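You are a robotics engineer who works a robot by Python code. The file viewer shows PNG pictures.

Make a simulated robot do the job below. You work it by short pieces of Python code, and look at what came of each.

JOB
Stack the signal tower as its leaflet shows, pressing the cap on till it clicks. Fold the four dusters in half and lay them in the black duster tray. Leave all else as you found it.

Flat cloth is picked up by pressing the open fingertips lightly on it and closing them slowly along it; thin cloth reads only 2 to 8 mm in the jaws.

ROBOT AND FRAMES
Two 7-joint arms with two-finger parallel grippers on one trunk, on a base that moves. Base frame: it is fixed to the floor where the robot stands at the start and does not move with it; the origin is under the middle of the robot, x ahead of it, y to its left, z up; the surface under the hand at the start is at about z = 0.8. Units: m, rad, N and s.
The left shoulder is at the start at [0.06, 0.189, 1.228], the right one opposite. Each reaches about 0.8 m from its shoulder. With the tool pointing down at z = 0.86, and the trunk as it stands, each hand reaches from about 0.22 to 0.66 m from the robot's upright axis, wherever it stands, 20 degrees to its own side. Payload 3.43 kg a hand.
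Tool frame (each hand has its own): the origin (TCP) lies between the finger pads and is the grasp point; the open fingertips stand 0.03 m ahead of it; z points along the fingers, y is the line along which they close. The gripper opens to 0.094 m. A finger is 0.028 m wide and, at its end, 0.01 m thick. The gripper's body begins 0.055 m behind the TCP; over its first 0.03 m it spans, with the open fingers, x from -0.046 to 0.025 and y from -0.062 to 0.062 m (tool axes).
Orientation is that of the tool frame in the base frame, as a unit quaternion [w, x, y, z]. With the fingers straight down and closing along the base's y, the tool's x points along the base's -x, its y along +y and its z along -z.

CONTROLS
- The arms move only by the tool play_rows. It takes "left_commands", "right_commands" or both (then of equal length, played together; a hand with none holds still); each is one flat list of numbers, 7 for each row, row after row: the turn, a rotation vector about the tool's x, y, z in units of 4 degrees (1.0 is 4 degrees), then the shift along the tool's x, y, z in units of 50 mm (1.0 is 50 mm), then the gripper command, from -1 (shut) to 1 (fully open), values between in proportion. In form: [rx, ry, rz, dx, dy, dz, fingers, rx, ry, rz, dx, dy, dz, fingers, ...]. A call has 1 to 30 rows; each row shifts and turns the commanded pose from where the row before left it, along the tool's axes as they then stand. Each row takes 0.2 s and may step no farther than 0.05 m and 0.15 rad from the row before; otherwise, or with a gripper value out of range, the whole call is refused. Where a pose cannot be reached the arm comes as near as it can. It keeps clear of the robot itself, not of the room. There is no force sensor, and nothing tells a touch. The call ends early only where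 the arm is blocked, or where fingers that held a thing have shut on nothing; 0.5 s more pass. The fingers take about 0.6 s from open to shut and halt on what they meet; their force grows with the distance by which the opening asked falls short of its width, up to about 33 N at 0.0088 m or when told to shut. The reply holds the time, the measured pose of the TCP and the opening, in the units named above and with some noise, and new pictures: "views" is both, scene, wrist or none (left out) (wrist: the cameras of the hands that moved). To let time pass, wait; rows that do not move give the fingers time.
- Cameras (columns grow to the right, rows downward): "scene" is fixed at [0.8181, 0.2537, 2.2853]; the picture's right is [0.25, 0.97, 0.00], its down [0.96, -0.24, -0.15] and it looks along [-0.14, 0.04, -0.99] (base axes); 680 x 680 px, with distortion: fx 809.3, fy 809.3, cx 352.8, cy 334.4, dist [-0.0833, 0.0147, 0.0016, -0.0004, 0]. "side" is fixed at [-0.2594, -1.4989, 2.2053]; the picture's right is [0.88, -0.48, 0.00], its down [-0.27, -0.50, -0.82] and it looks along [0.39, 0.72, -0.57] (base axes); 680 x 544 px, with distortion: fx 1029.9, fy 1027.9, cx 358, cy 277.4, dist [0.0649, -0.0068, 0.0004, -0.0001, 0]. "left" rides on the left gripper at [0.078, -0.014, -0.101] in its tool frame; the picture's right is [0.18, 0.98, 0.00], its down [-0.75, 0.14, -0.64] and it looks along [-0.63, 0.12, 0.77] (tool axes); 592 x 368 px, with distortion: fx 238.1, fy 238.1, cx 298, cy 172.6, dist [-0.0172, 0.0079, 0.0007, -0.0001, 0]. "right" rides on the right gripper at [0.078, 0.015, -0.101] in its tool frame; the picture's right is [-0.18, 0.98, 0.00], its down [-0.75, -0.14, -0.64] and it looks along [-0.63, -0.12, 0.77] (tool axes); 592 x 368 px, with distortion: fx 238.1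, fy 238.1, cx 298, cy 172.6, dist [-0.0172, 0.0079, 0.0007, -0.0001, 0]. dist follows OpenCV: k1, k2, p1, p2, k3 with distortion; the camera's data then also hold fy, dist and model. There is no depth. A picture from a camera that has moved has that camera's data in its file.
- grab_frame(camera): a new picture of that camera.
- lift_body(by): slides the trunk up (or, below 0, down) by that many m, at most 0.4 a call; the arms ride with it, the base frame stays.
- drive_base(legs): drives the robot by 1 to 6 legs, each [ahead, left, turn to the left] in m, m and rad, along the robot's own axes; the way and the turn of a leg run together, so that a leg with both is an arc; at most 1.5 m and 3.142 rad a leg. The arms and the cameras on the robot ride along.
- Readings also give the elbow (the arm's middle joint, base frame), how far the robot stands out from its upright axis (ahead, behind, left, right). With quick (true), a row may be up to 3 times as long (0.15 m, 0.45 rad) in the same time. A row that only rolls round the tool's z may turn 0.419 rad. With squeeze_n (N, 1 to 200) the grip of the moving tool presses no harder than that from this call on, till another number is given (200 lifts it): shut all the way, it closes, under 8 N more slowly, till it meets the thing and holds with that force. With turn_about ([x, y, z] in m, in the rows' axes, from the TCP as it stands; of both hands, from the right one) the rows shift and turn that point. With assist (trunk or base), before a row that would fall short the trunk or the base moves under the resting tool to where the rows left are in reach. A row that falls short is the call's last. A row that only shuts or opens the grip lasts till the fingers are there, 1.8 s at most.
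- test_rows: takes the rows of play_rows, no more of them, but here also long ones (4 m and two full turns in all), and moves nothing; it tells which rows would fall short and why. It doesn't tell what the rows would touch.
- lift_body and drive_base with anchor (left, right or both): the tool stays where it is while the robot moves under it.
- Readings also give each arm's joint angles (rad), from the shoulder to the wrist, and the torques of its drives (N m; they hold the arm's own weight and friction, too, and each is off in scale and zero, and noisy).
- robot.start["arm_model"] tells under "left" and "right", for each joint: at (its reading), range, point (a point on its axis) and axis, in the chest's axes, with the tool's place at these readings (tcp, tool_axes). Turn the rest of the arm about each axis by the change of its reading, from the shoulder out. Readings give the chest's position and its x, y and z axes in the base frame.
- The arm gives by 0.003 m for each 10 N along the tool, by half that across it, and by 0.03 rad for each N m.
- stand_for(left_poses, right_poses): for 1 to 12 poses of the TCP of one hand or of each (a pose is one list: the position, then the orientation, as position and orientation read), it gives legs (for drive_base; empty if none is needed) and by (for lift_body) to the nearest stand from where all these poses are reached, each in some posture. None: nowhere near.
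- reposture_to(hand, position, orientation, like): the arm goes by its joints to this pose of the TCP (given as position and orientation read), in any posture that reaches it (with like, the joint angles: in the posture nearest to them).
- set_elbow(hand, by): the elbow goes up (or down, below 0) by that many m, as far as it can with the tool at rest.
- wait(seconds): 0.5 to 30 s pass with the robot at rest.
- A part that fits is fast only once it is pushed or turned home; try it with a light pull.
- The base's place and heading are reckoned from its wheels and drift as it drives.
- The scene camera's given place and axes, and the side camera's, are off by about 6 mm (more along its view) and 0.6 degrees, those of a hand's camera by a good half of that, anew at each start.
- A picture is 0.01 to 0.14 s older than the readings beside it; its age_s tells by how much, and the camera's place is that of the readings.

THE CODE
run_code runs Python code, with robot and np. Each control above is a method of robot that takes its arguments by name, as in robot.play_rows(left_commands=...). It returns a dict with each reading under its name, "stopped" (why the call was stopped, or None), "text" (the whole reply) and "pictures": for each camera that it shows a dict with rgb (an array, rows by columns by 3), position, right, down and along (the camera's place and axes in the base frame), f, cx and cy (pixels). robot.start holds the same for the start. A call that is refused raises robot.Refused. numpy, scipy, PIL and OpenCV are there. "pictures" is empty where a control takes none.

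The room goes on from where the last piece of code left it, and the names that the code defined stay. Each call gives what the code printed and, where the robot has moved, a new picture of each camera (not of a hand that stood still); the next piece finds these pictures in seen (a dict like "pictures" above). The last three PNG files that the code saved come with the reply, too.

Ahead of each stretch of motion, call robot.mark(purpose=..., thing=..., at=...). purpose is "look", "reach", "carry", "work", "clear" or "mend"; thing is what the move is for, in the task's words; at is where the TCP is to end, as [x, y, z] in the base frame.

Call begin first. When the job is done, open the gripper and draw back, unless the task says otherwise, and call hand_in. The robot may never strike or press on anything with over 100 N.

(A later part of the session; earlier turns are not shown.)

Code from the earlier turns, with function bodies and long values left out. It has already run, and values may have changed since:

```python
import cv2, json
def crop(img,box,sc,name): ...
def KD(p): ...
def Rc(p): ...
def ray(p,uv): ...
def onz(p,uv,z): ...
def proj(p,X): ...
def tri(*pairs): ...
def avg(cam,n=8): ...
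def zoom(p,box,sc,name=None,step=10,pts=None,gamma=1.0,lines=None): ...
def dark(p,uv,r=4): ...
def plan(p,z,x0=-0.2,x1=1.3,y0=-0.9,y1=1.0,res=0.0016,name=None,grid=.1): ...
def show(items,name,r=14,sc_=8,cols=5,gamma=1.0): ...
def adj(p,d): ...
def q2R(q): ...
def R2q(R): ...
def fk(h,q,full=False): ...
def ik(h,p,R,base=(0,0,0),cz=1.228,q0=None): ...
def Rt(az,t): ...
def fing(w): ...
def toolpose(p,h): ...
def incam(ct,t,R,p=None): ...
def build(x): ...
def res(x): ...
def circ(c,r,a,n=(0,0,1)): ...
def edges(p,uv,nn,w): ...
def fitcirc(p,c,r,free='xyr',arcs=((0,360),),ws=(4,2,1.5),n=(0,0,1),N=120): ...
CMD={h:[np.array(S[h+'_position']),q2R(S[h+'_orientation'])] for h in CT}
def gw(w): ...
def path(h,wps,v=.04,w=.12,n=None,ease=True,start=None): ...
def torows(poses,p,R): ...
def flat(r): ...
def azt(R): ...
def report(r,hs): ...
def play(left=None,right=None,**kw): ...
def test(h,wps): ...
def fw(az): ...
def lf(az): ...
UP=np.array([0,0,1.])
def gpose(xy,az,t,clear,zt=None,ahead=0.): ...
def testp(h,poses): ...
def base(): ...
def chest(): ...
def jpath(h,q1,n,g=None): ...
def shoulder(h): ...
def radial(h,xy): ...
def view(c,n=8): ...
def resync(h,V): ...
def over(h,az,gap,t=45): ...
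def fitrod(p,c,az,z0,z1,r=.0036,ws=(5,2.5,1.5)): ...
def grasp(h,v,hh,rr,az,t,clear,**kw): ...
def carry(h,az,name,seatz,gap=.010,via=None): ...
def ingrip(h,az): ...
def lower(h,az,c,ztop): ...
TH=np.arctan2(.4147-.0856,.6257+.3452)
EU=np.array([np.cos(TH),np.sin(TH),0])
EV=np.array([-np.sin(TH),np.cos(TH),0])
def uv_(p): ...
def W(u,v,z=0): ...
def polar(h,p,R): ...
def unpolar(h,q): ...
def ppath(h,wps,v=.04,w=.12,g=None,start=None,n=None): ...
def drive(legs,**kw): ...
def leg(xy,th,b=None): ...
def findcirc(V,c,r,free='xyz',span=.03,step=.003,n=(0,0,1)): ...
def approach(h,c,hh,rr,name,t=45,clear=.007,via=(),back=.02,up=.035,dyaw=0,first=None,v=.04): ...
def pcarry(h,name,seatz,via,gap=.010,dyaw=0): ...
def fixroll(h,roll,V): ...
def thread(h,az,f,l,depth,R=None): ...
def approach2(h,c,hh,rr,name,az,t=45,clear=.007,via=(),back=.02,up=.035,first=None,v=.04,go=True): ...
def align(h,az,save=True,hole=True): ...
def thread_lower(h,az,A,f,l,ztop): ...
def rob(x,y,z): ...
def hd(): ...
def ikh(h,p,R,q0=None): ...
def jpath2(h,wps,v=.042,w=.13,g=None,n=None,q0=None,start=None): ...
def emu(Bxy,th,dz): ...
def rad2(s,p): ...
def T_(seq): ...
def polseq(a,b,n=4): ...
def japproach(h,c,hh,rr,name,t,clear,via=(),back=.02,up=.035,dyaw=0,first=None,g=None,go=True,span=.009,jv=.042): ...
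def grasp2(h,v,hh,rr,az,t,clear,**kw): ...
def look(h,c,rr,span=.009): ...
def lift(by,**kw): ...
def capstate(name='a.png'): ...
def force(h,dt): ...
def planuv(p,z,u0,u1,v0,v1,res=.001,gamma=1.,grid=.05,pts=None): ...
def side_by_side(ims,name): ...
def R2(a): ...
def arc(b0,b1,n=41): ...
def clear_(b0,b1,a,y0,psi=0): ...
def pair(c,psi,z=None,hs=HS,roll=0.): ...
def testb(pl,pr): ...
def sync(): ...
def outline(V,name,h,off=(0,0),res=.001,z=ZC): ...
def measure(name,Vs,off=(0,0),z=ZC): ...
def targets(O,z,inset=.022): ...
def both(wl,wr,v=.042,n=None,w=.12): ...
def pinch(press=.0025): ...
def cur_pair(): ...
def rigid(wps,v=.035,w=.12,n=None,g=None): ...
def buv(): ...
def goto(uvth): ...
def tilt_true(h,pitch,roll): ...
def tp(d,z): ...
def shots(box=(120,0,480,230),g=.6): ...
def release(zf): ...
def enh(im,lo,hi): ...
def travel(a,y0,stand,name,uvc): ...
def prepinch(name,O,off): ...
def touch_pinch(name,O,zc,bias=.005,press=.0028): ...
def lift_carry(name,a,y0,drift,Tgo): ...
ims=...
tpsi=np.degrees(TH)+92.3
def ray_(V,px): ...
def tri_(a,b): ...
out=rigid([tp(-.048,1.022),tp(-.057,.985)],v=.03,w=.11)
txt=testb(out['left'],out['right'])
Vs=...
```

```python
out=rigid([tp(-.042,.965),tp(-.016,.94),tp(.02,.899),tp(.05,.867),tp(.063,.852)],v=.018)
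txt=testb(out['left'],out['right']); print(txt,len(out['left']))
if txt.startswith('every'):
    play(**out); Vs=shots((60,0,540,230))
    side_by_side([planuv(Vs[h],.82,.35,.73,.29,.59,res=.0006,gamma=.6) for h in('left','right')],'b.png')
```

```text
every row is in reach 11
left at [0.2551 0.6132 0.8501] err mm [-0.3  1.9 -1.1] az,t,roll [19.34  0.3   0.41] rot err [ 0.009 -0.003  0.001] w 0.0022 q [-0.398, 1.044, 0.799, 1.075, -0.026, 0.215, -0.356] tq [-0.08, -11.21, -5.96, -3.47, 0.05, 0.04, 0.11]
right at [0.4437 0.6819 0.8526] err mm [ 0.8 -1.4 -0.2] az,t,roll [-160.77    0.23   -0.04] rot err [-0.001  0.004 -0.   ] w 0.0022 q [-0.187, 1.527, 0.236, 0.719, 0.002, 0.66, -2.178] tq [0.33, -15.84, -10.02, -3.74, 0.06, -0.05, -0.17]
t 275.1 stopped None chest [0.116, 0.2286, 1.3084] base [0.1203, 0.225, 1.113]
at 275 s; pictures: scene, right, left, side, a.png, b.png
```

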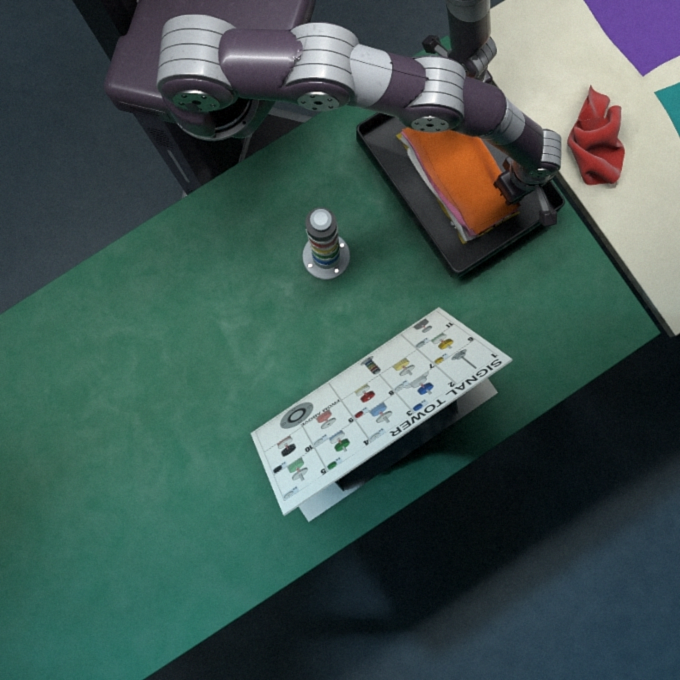

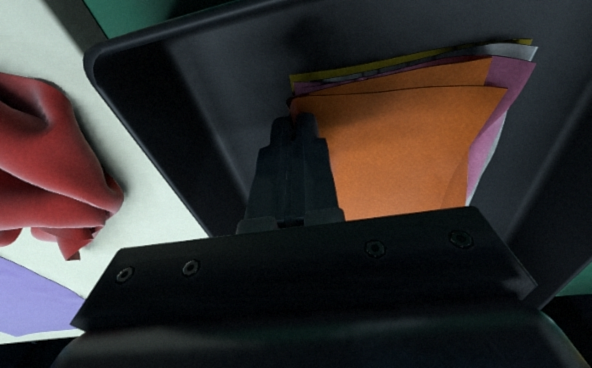

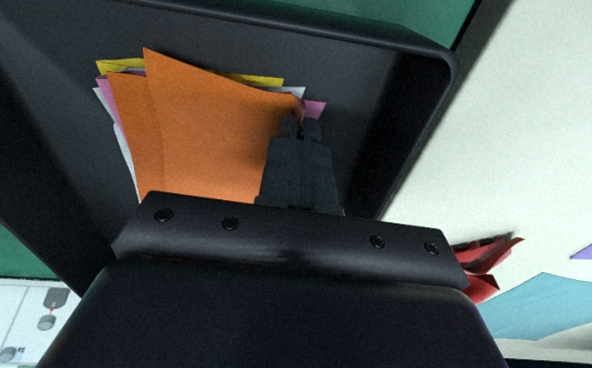

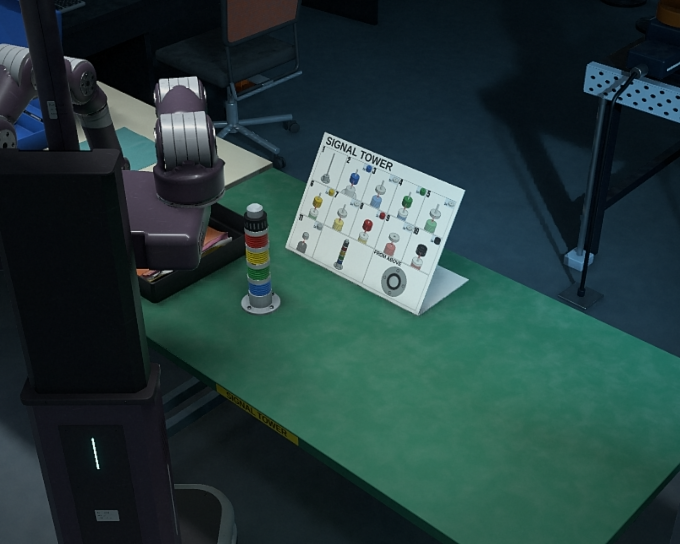

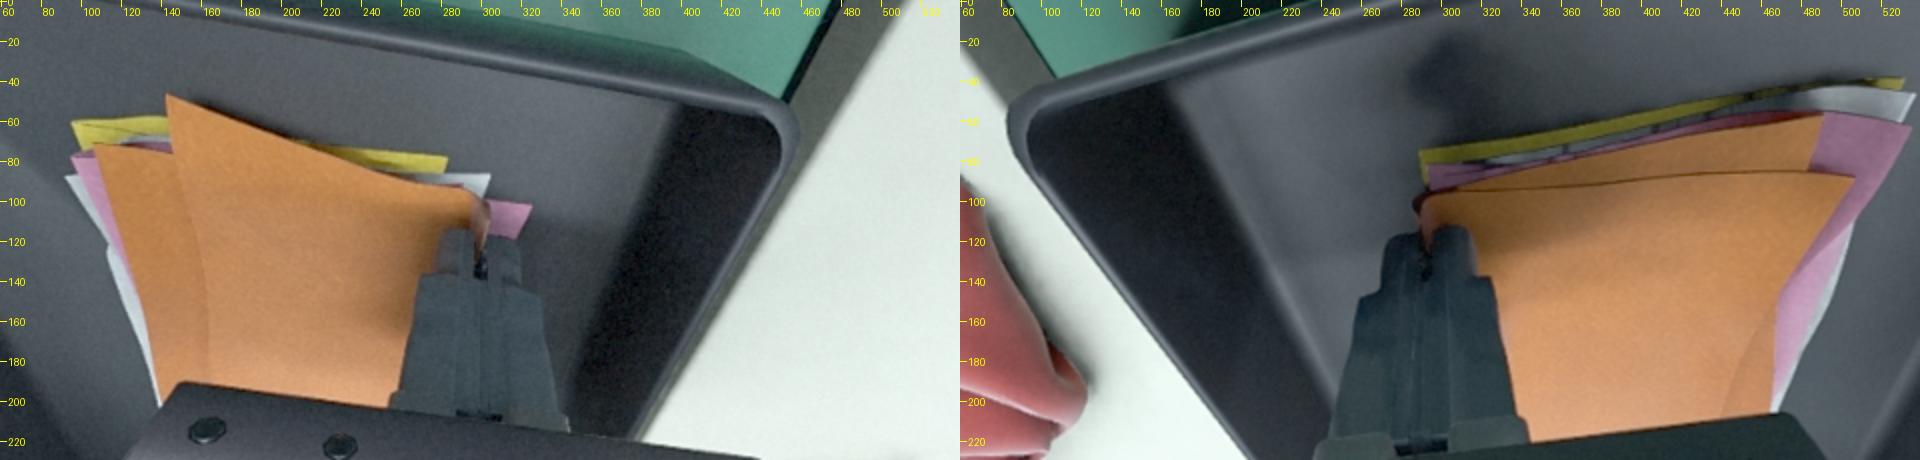

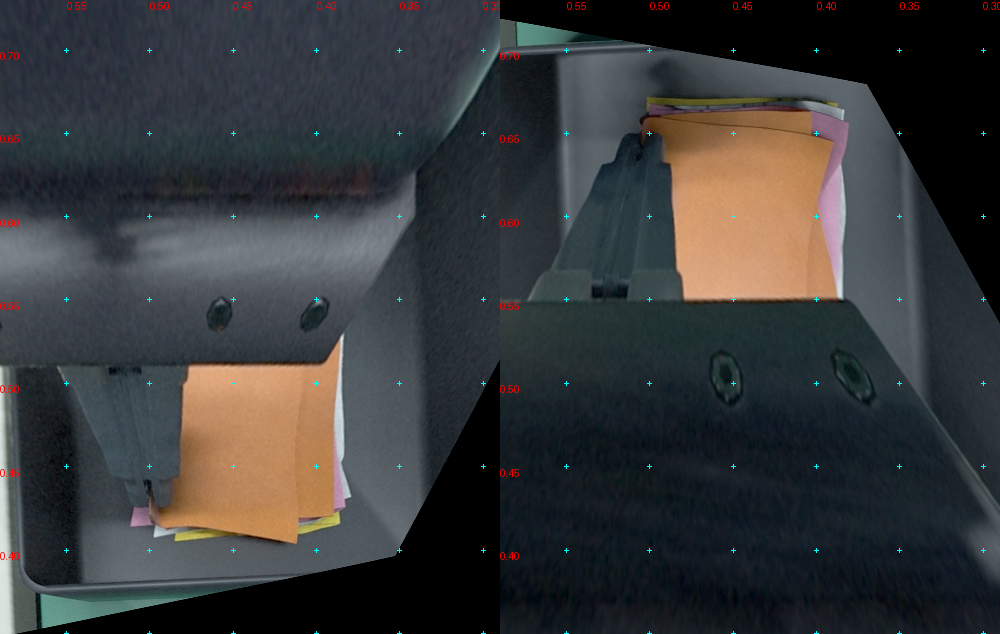

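```python
robot.mark(purpose='clear',thing='orange duster',at=list(CMD['right'][0]+UP*.15))
f=fw(tpsi); rows={h:[] for h in CMD}
for d,z,w in [(.003,0,.028),(.007,0,.028),(.012,.002,.028),(.017,.008,.028),(.021,.022,.028),(.021,.05,.03),(.012,.085,.045),(-.003,.12,.065),(-.02,.15,.085),(-.03,.165,.094)]:
    for h in CMD: rows[h].append((CMD[h][0]+f*d+UP*z,CMD[h][1],min(1.,gw(w))))
txt=testb(rows['left'],rows['right']); print(txt)
if txt.startswith('every'):
    play(**rows)
    Vs={h:view(h,6) for h in CMD}
    side_by_side([planuv(Vs[h],.822,.35,.73,.29,.59,res=.0005,gamma=.7) for h in('left','right')],'a.png')
    zoom(view('scene',4),(340,60,580,290),4,'b.png',20,gamma=.7)
```

```text
every row is in reach
left at [0.2653 0.5831 1.0148] err mm [-0.8 -0.2 -1.4] az,t,roll [19.34  0.42  0.39] rot err [ 0.009 -0.005  0.001] w 0.0935 q [-0.478, 0.471, 0.817, 1.487, -0.014, 0.356, -0.288] tq [-0.04, -9.17, -7.09, -4.69, 0.07, -0.01, 0.04]
right at [0.4553 0.6542 1.0176] err mm [ 1.6 -1.1 -0.2] az,t,roll [-160.77    0.23   -0.04] rot err [-0.001  0.004 -0.   ] w 0.0939 q [-0.148, 0.897, 0.391, 1.204, 0.003, 0.649, -2.217] tq [0.18, -15.34, -10.81, -3.58, 0.09, -0.12, -0.09]
t 278.5 stopped None chest [0.116, 0.2284, 1.3084] base [0.1203, 0.225, 1.113]
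at 278 s; pictures: scene, right, left, side, a.png, b.png
```

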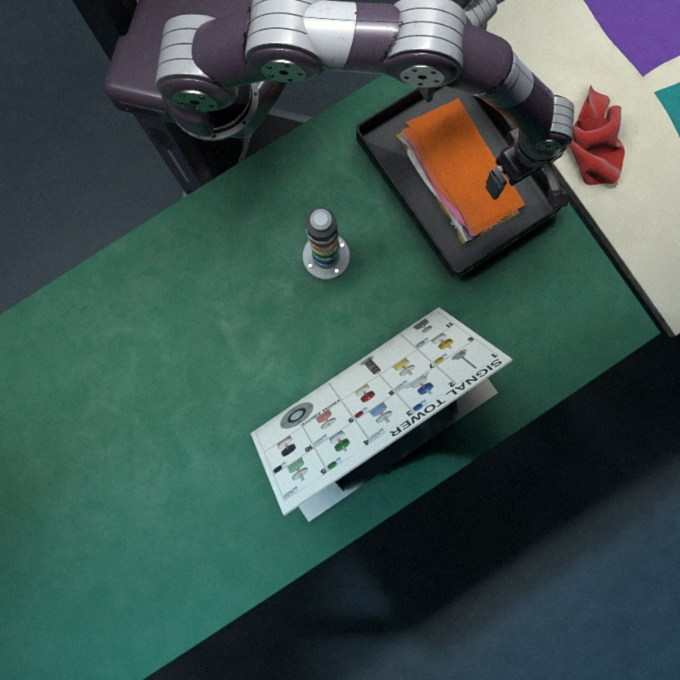

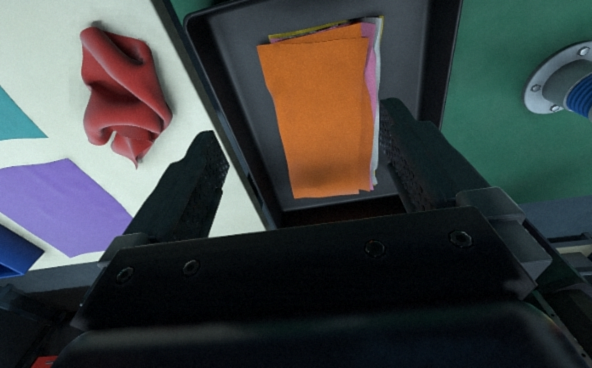

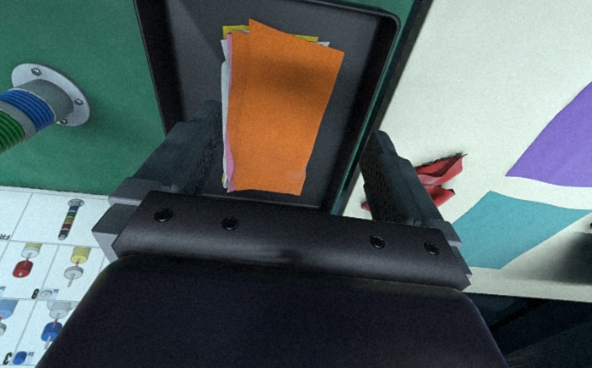

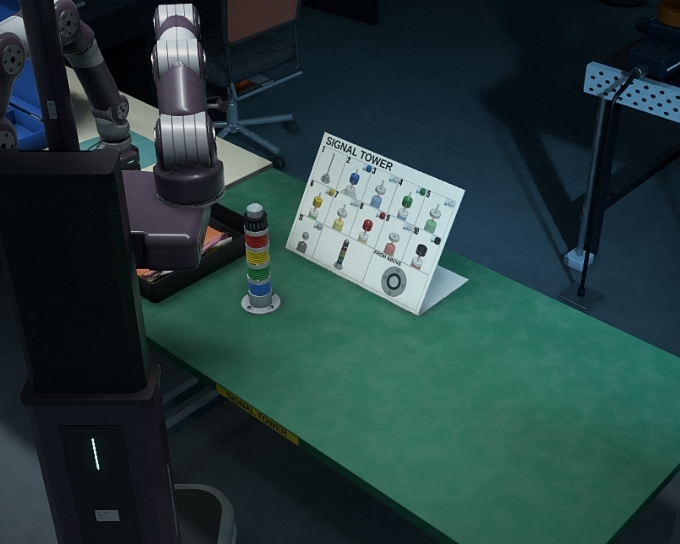

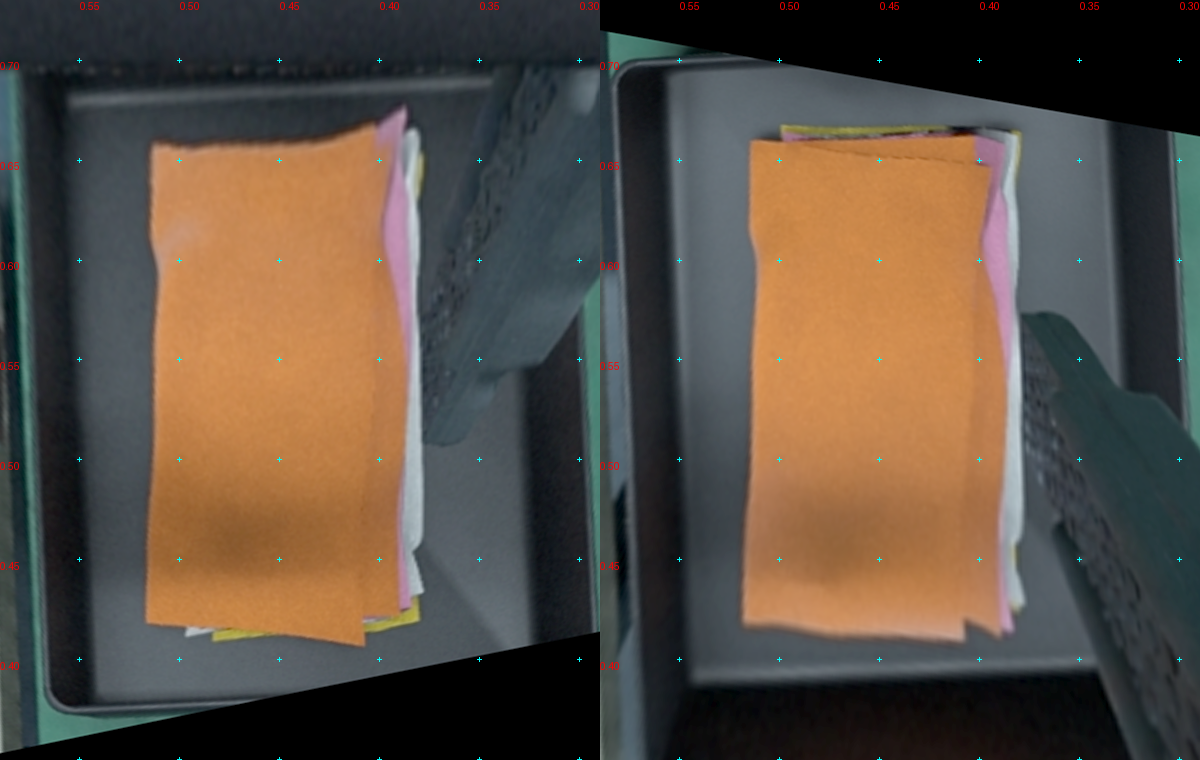

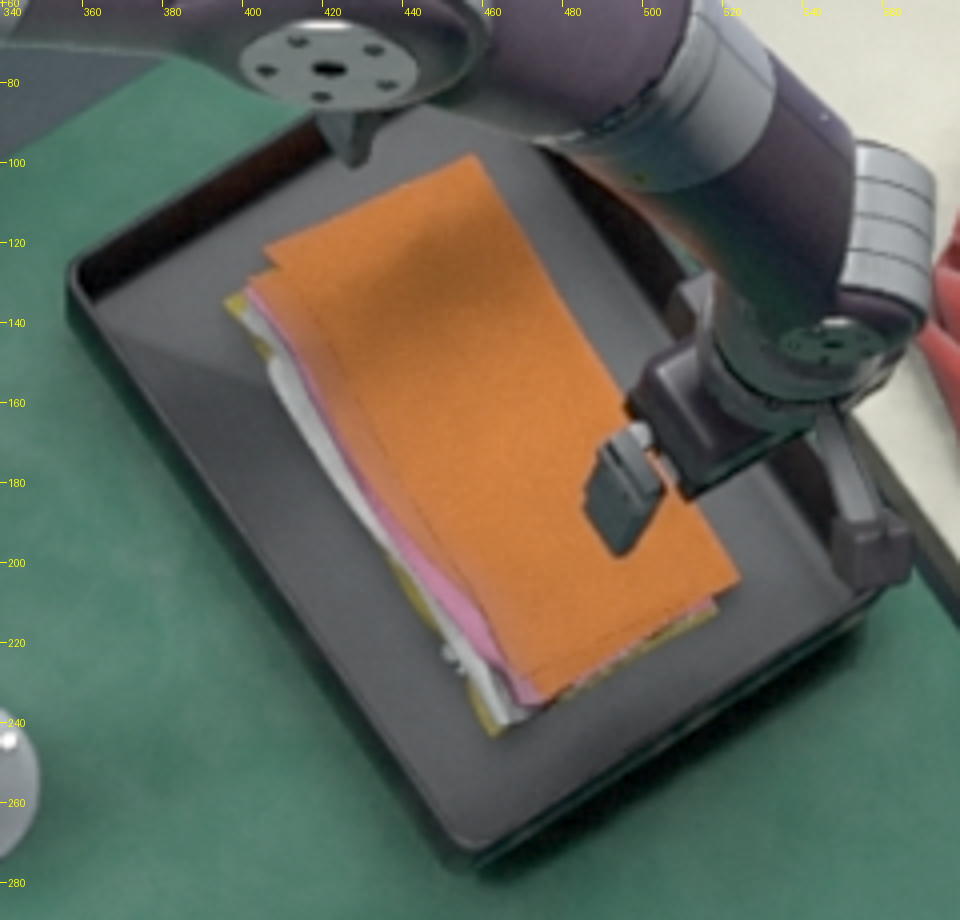

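```python
from PIL import Image
S=view('side',10); zoom(S,(230,120,480,330),5,'a.png',20,gamma=.85)
P0=robot.start['pictures']; C=view('scene',6)
def im(x): return Image.fromarray(np.clip(np.array(x['rgb']),0,255).astype(np.uint8))
side_by_side([im(P0['scene']),im(C)],'b.png'); side_by_side([im(P0['side']),im(S)],'c.png')
```

```text
at 278 s; pictures: a.png, b.png, c.png
```

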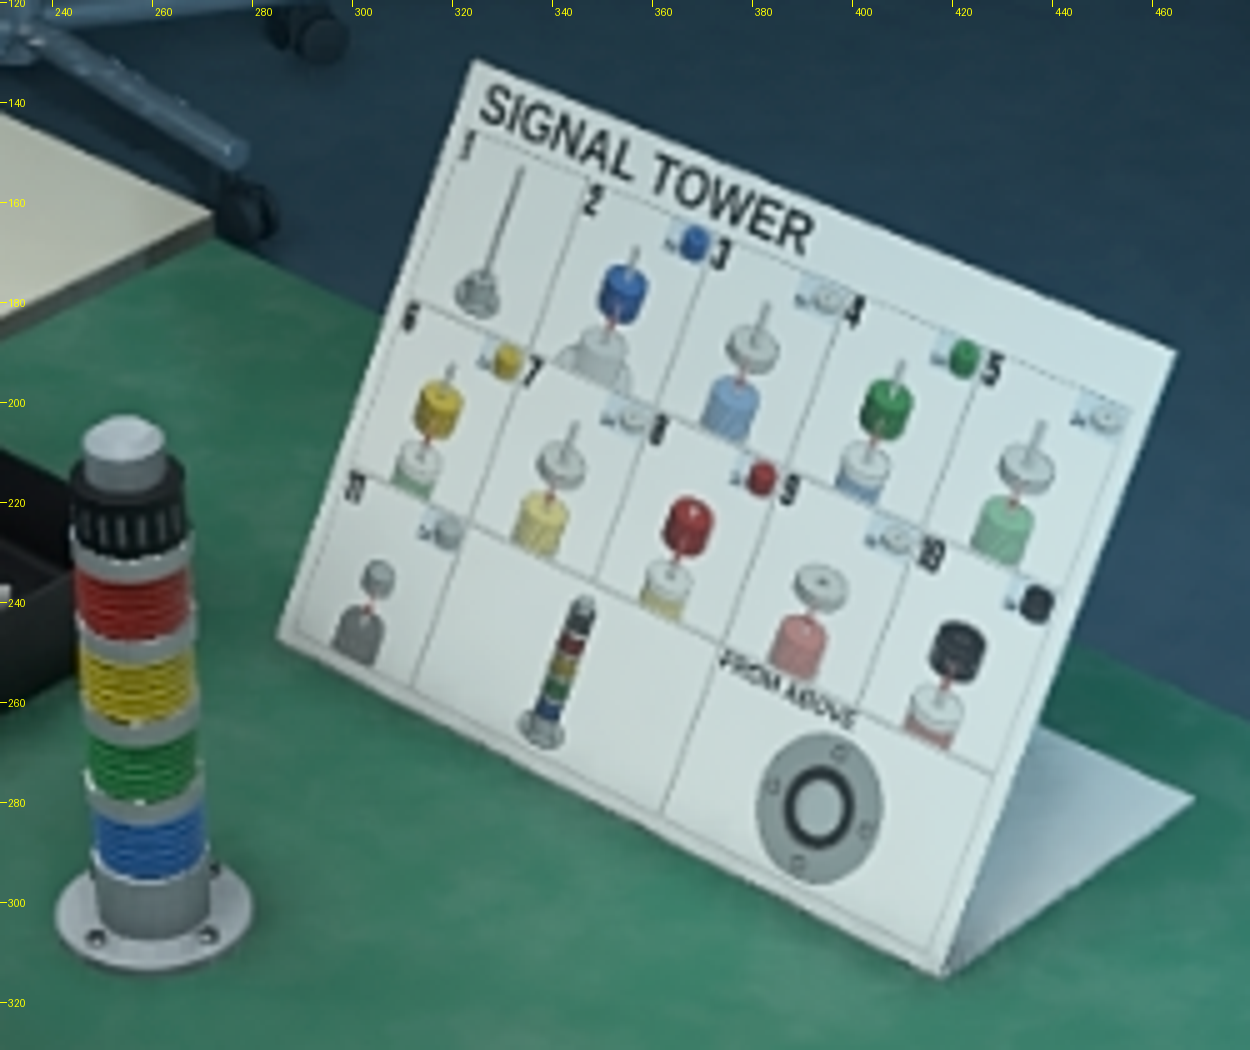

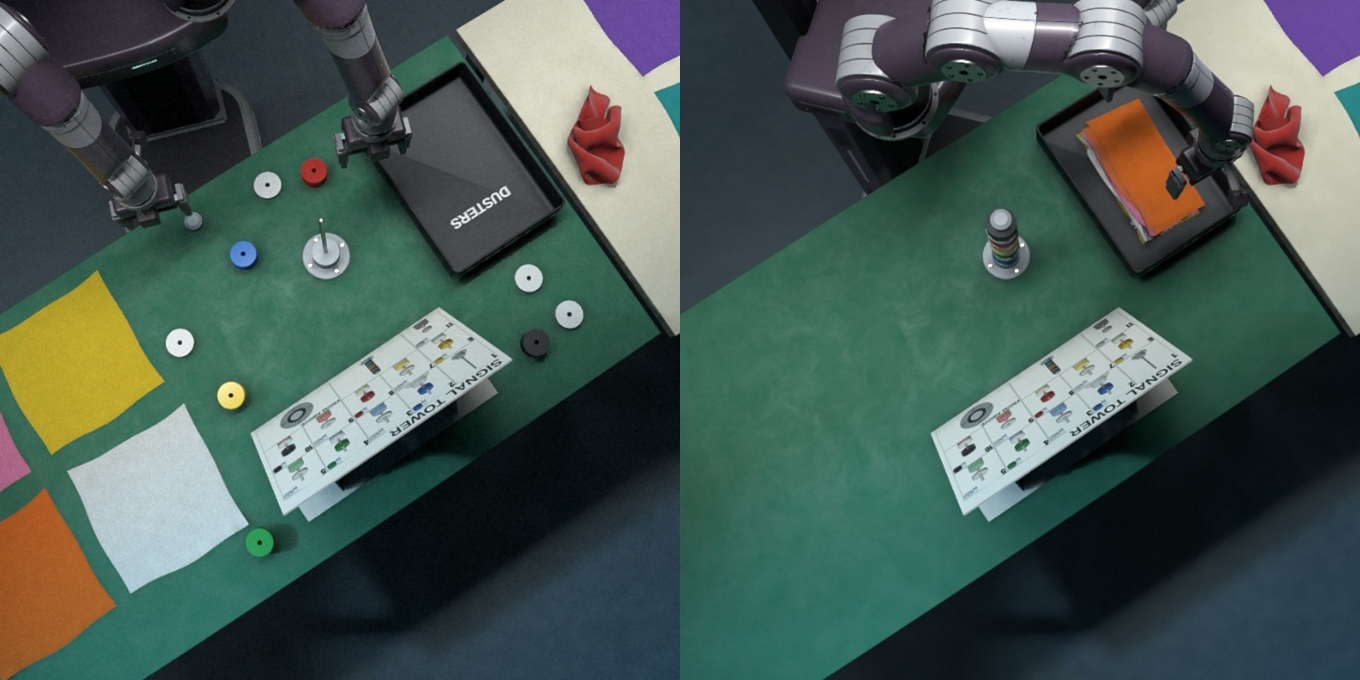

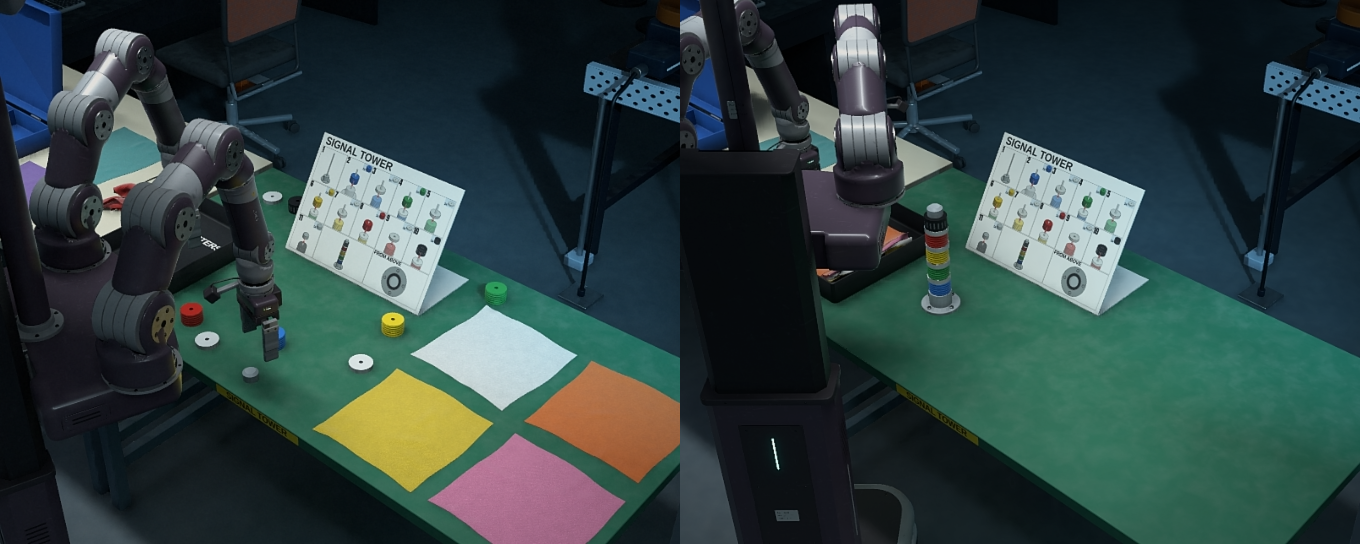

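Request:
hand_in()

```text
Handed in.
```

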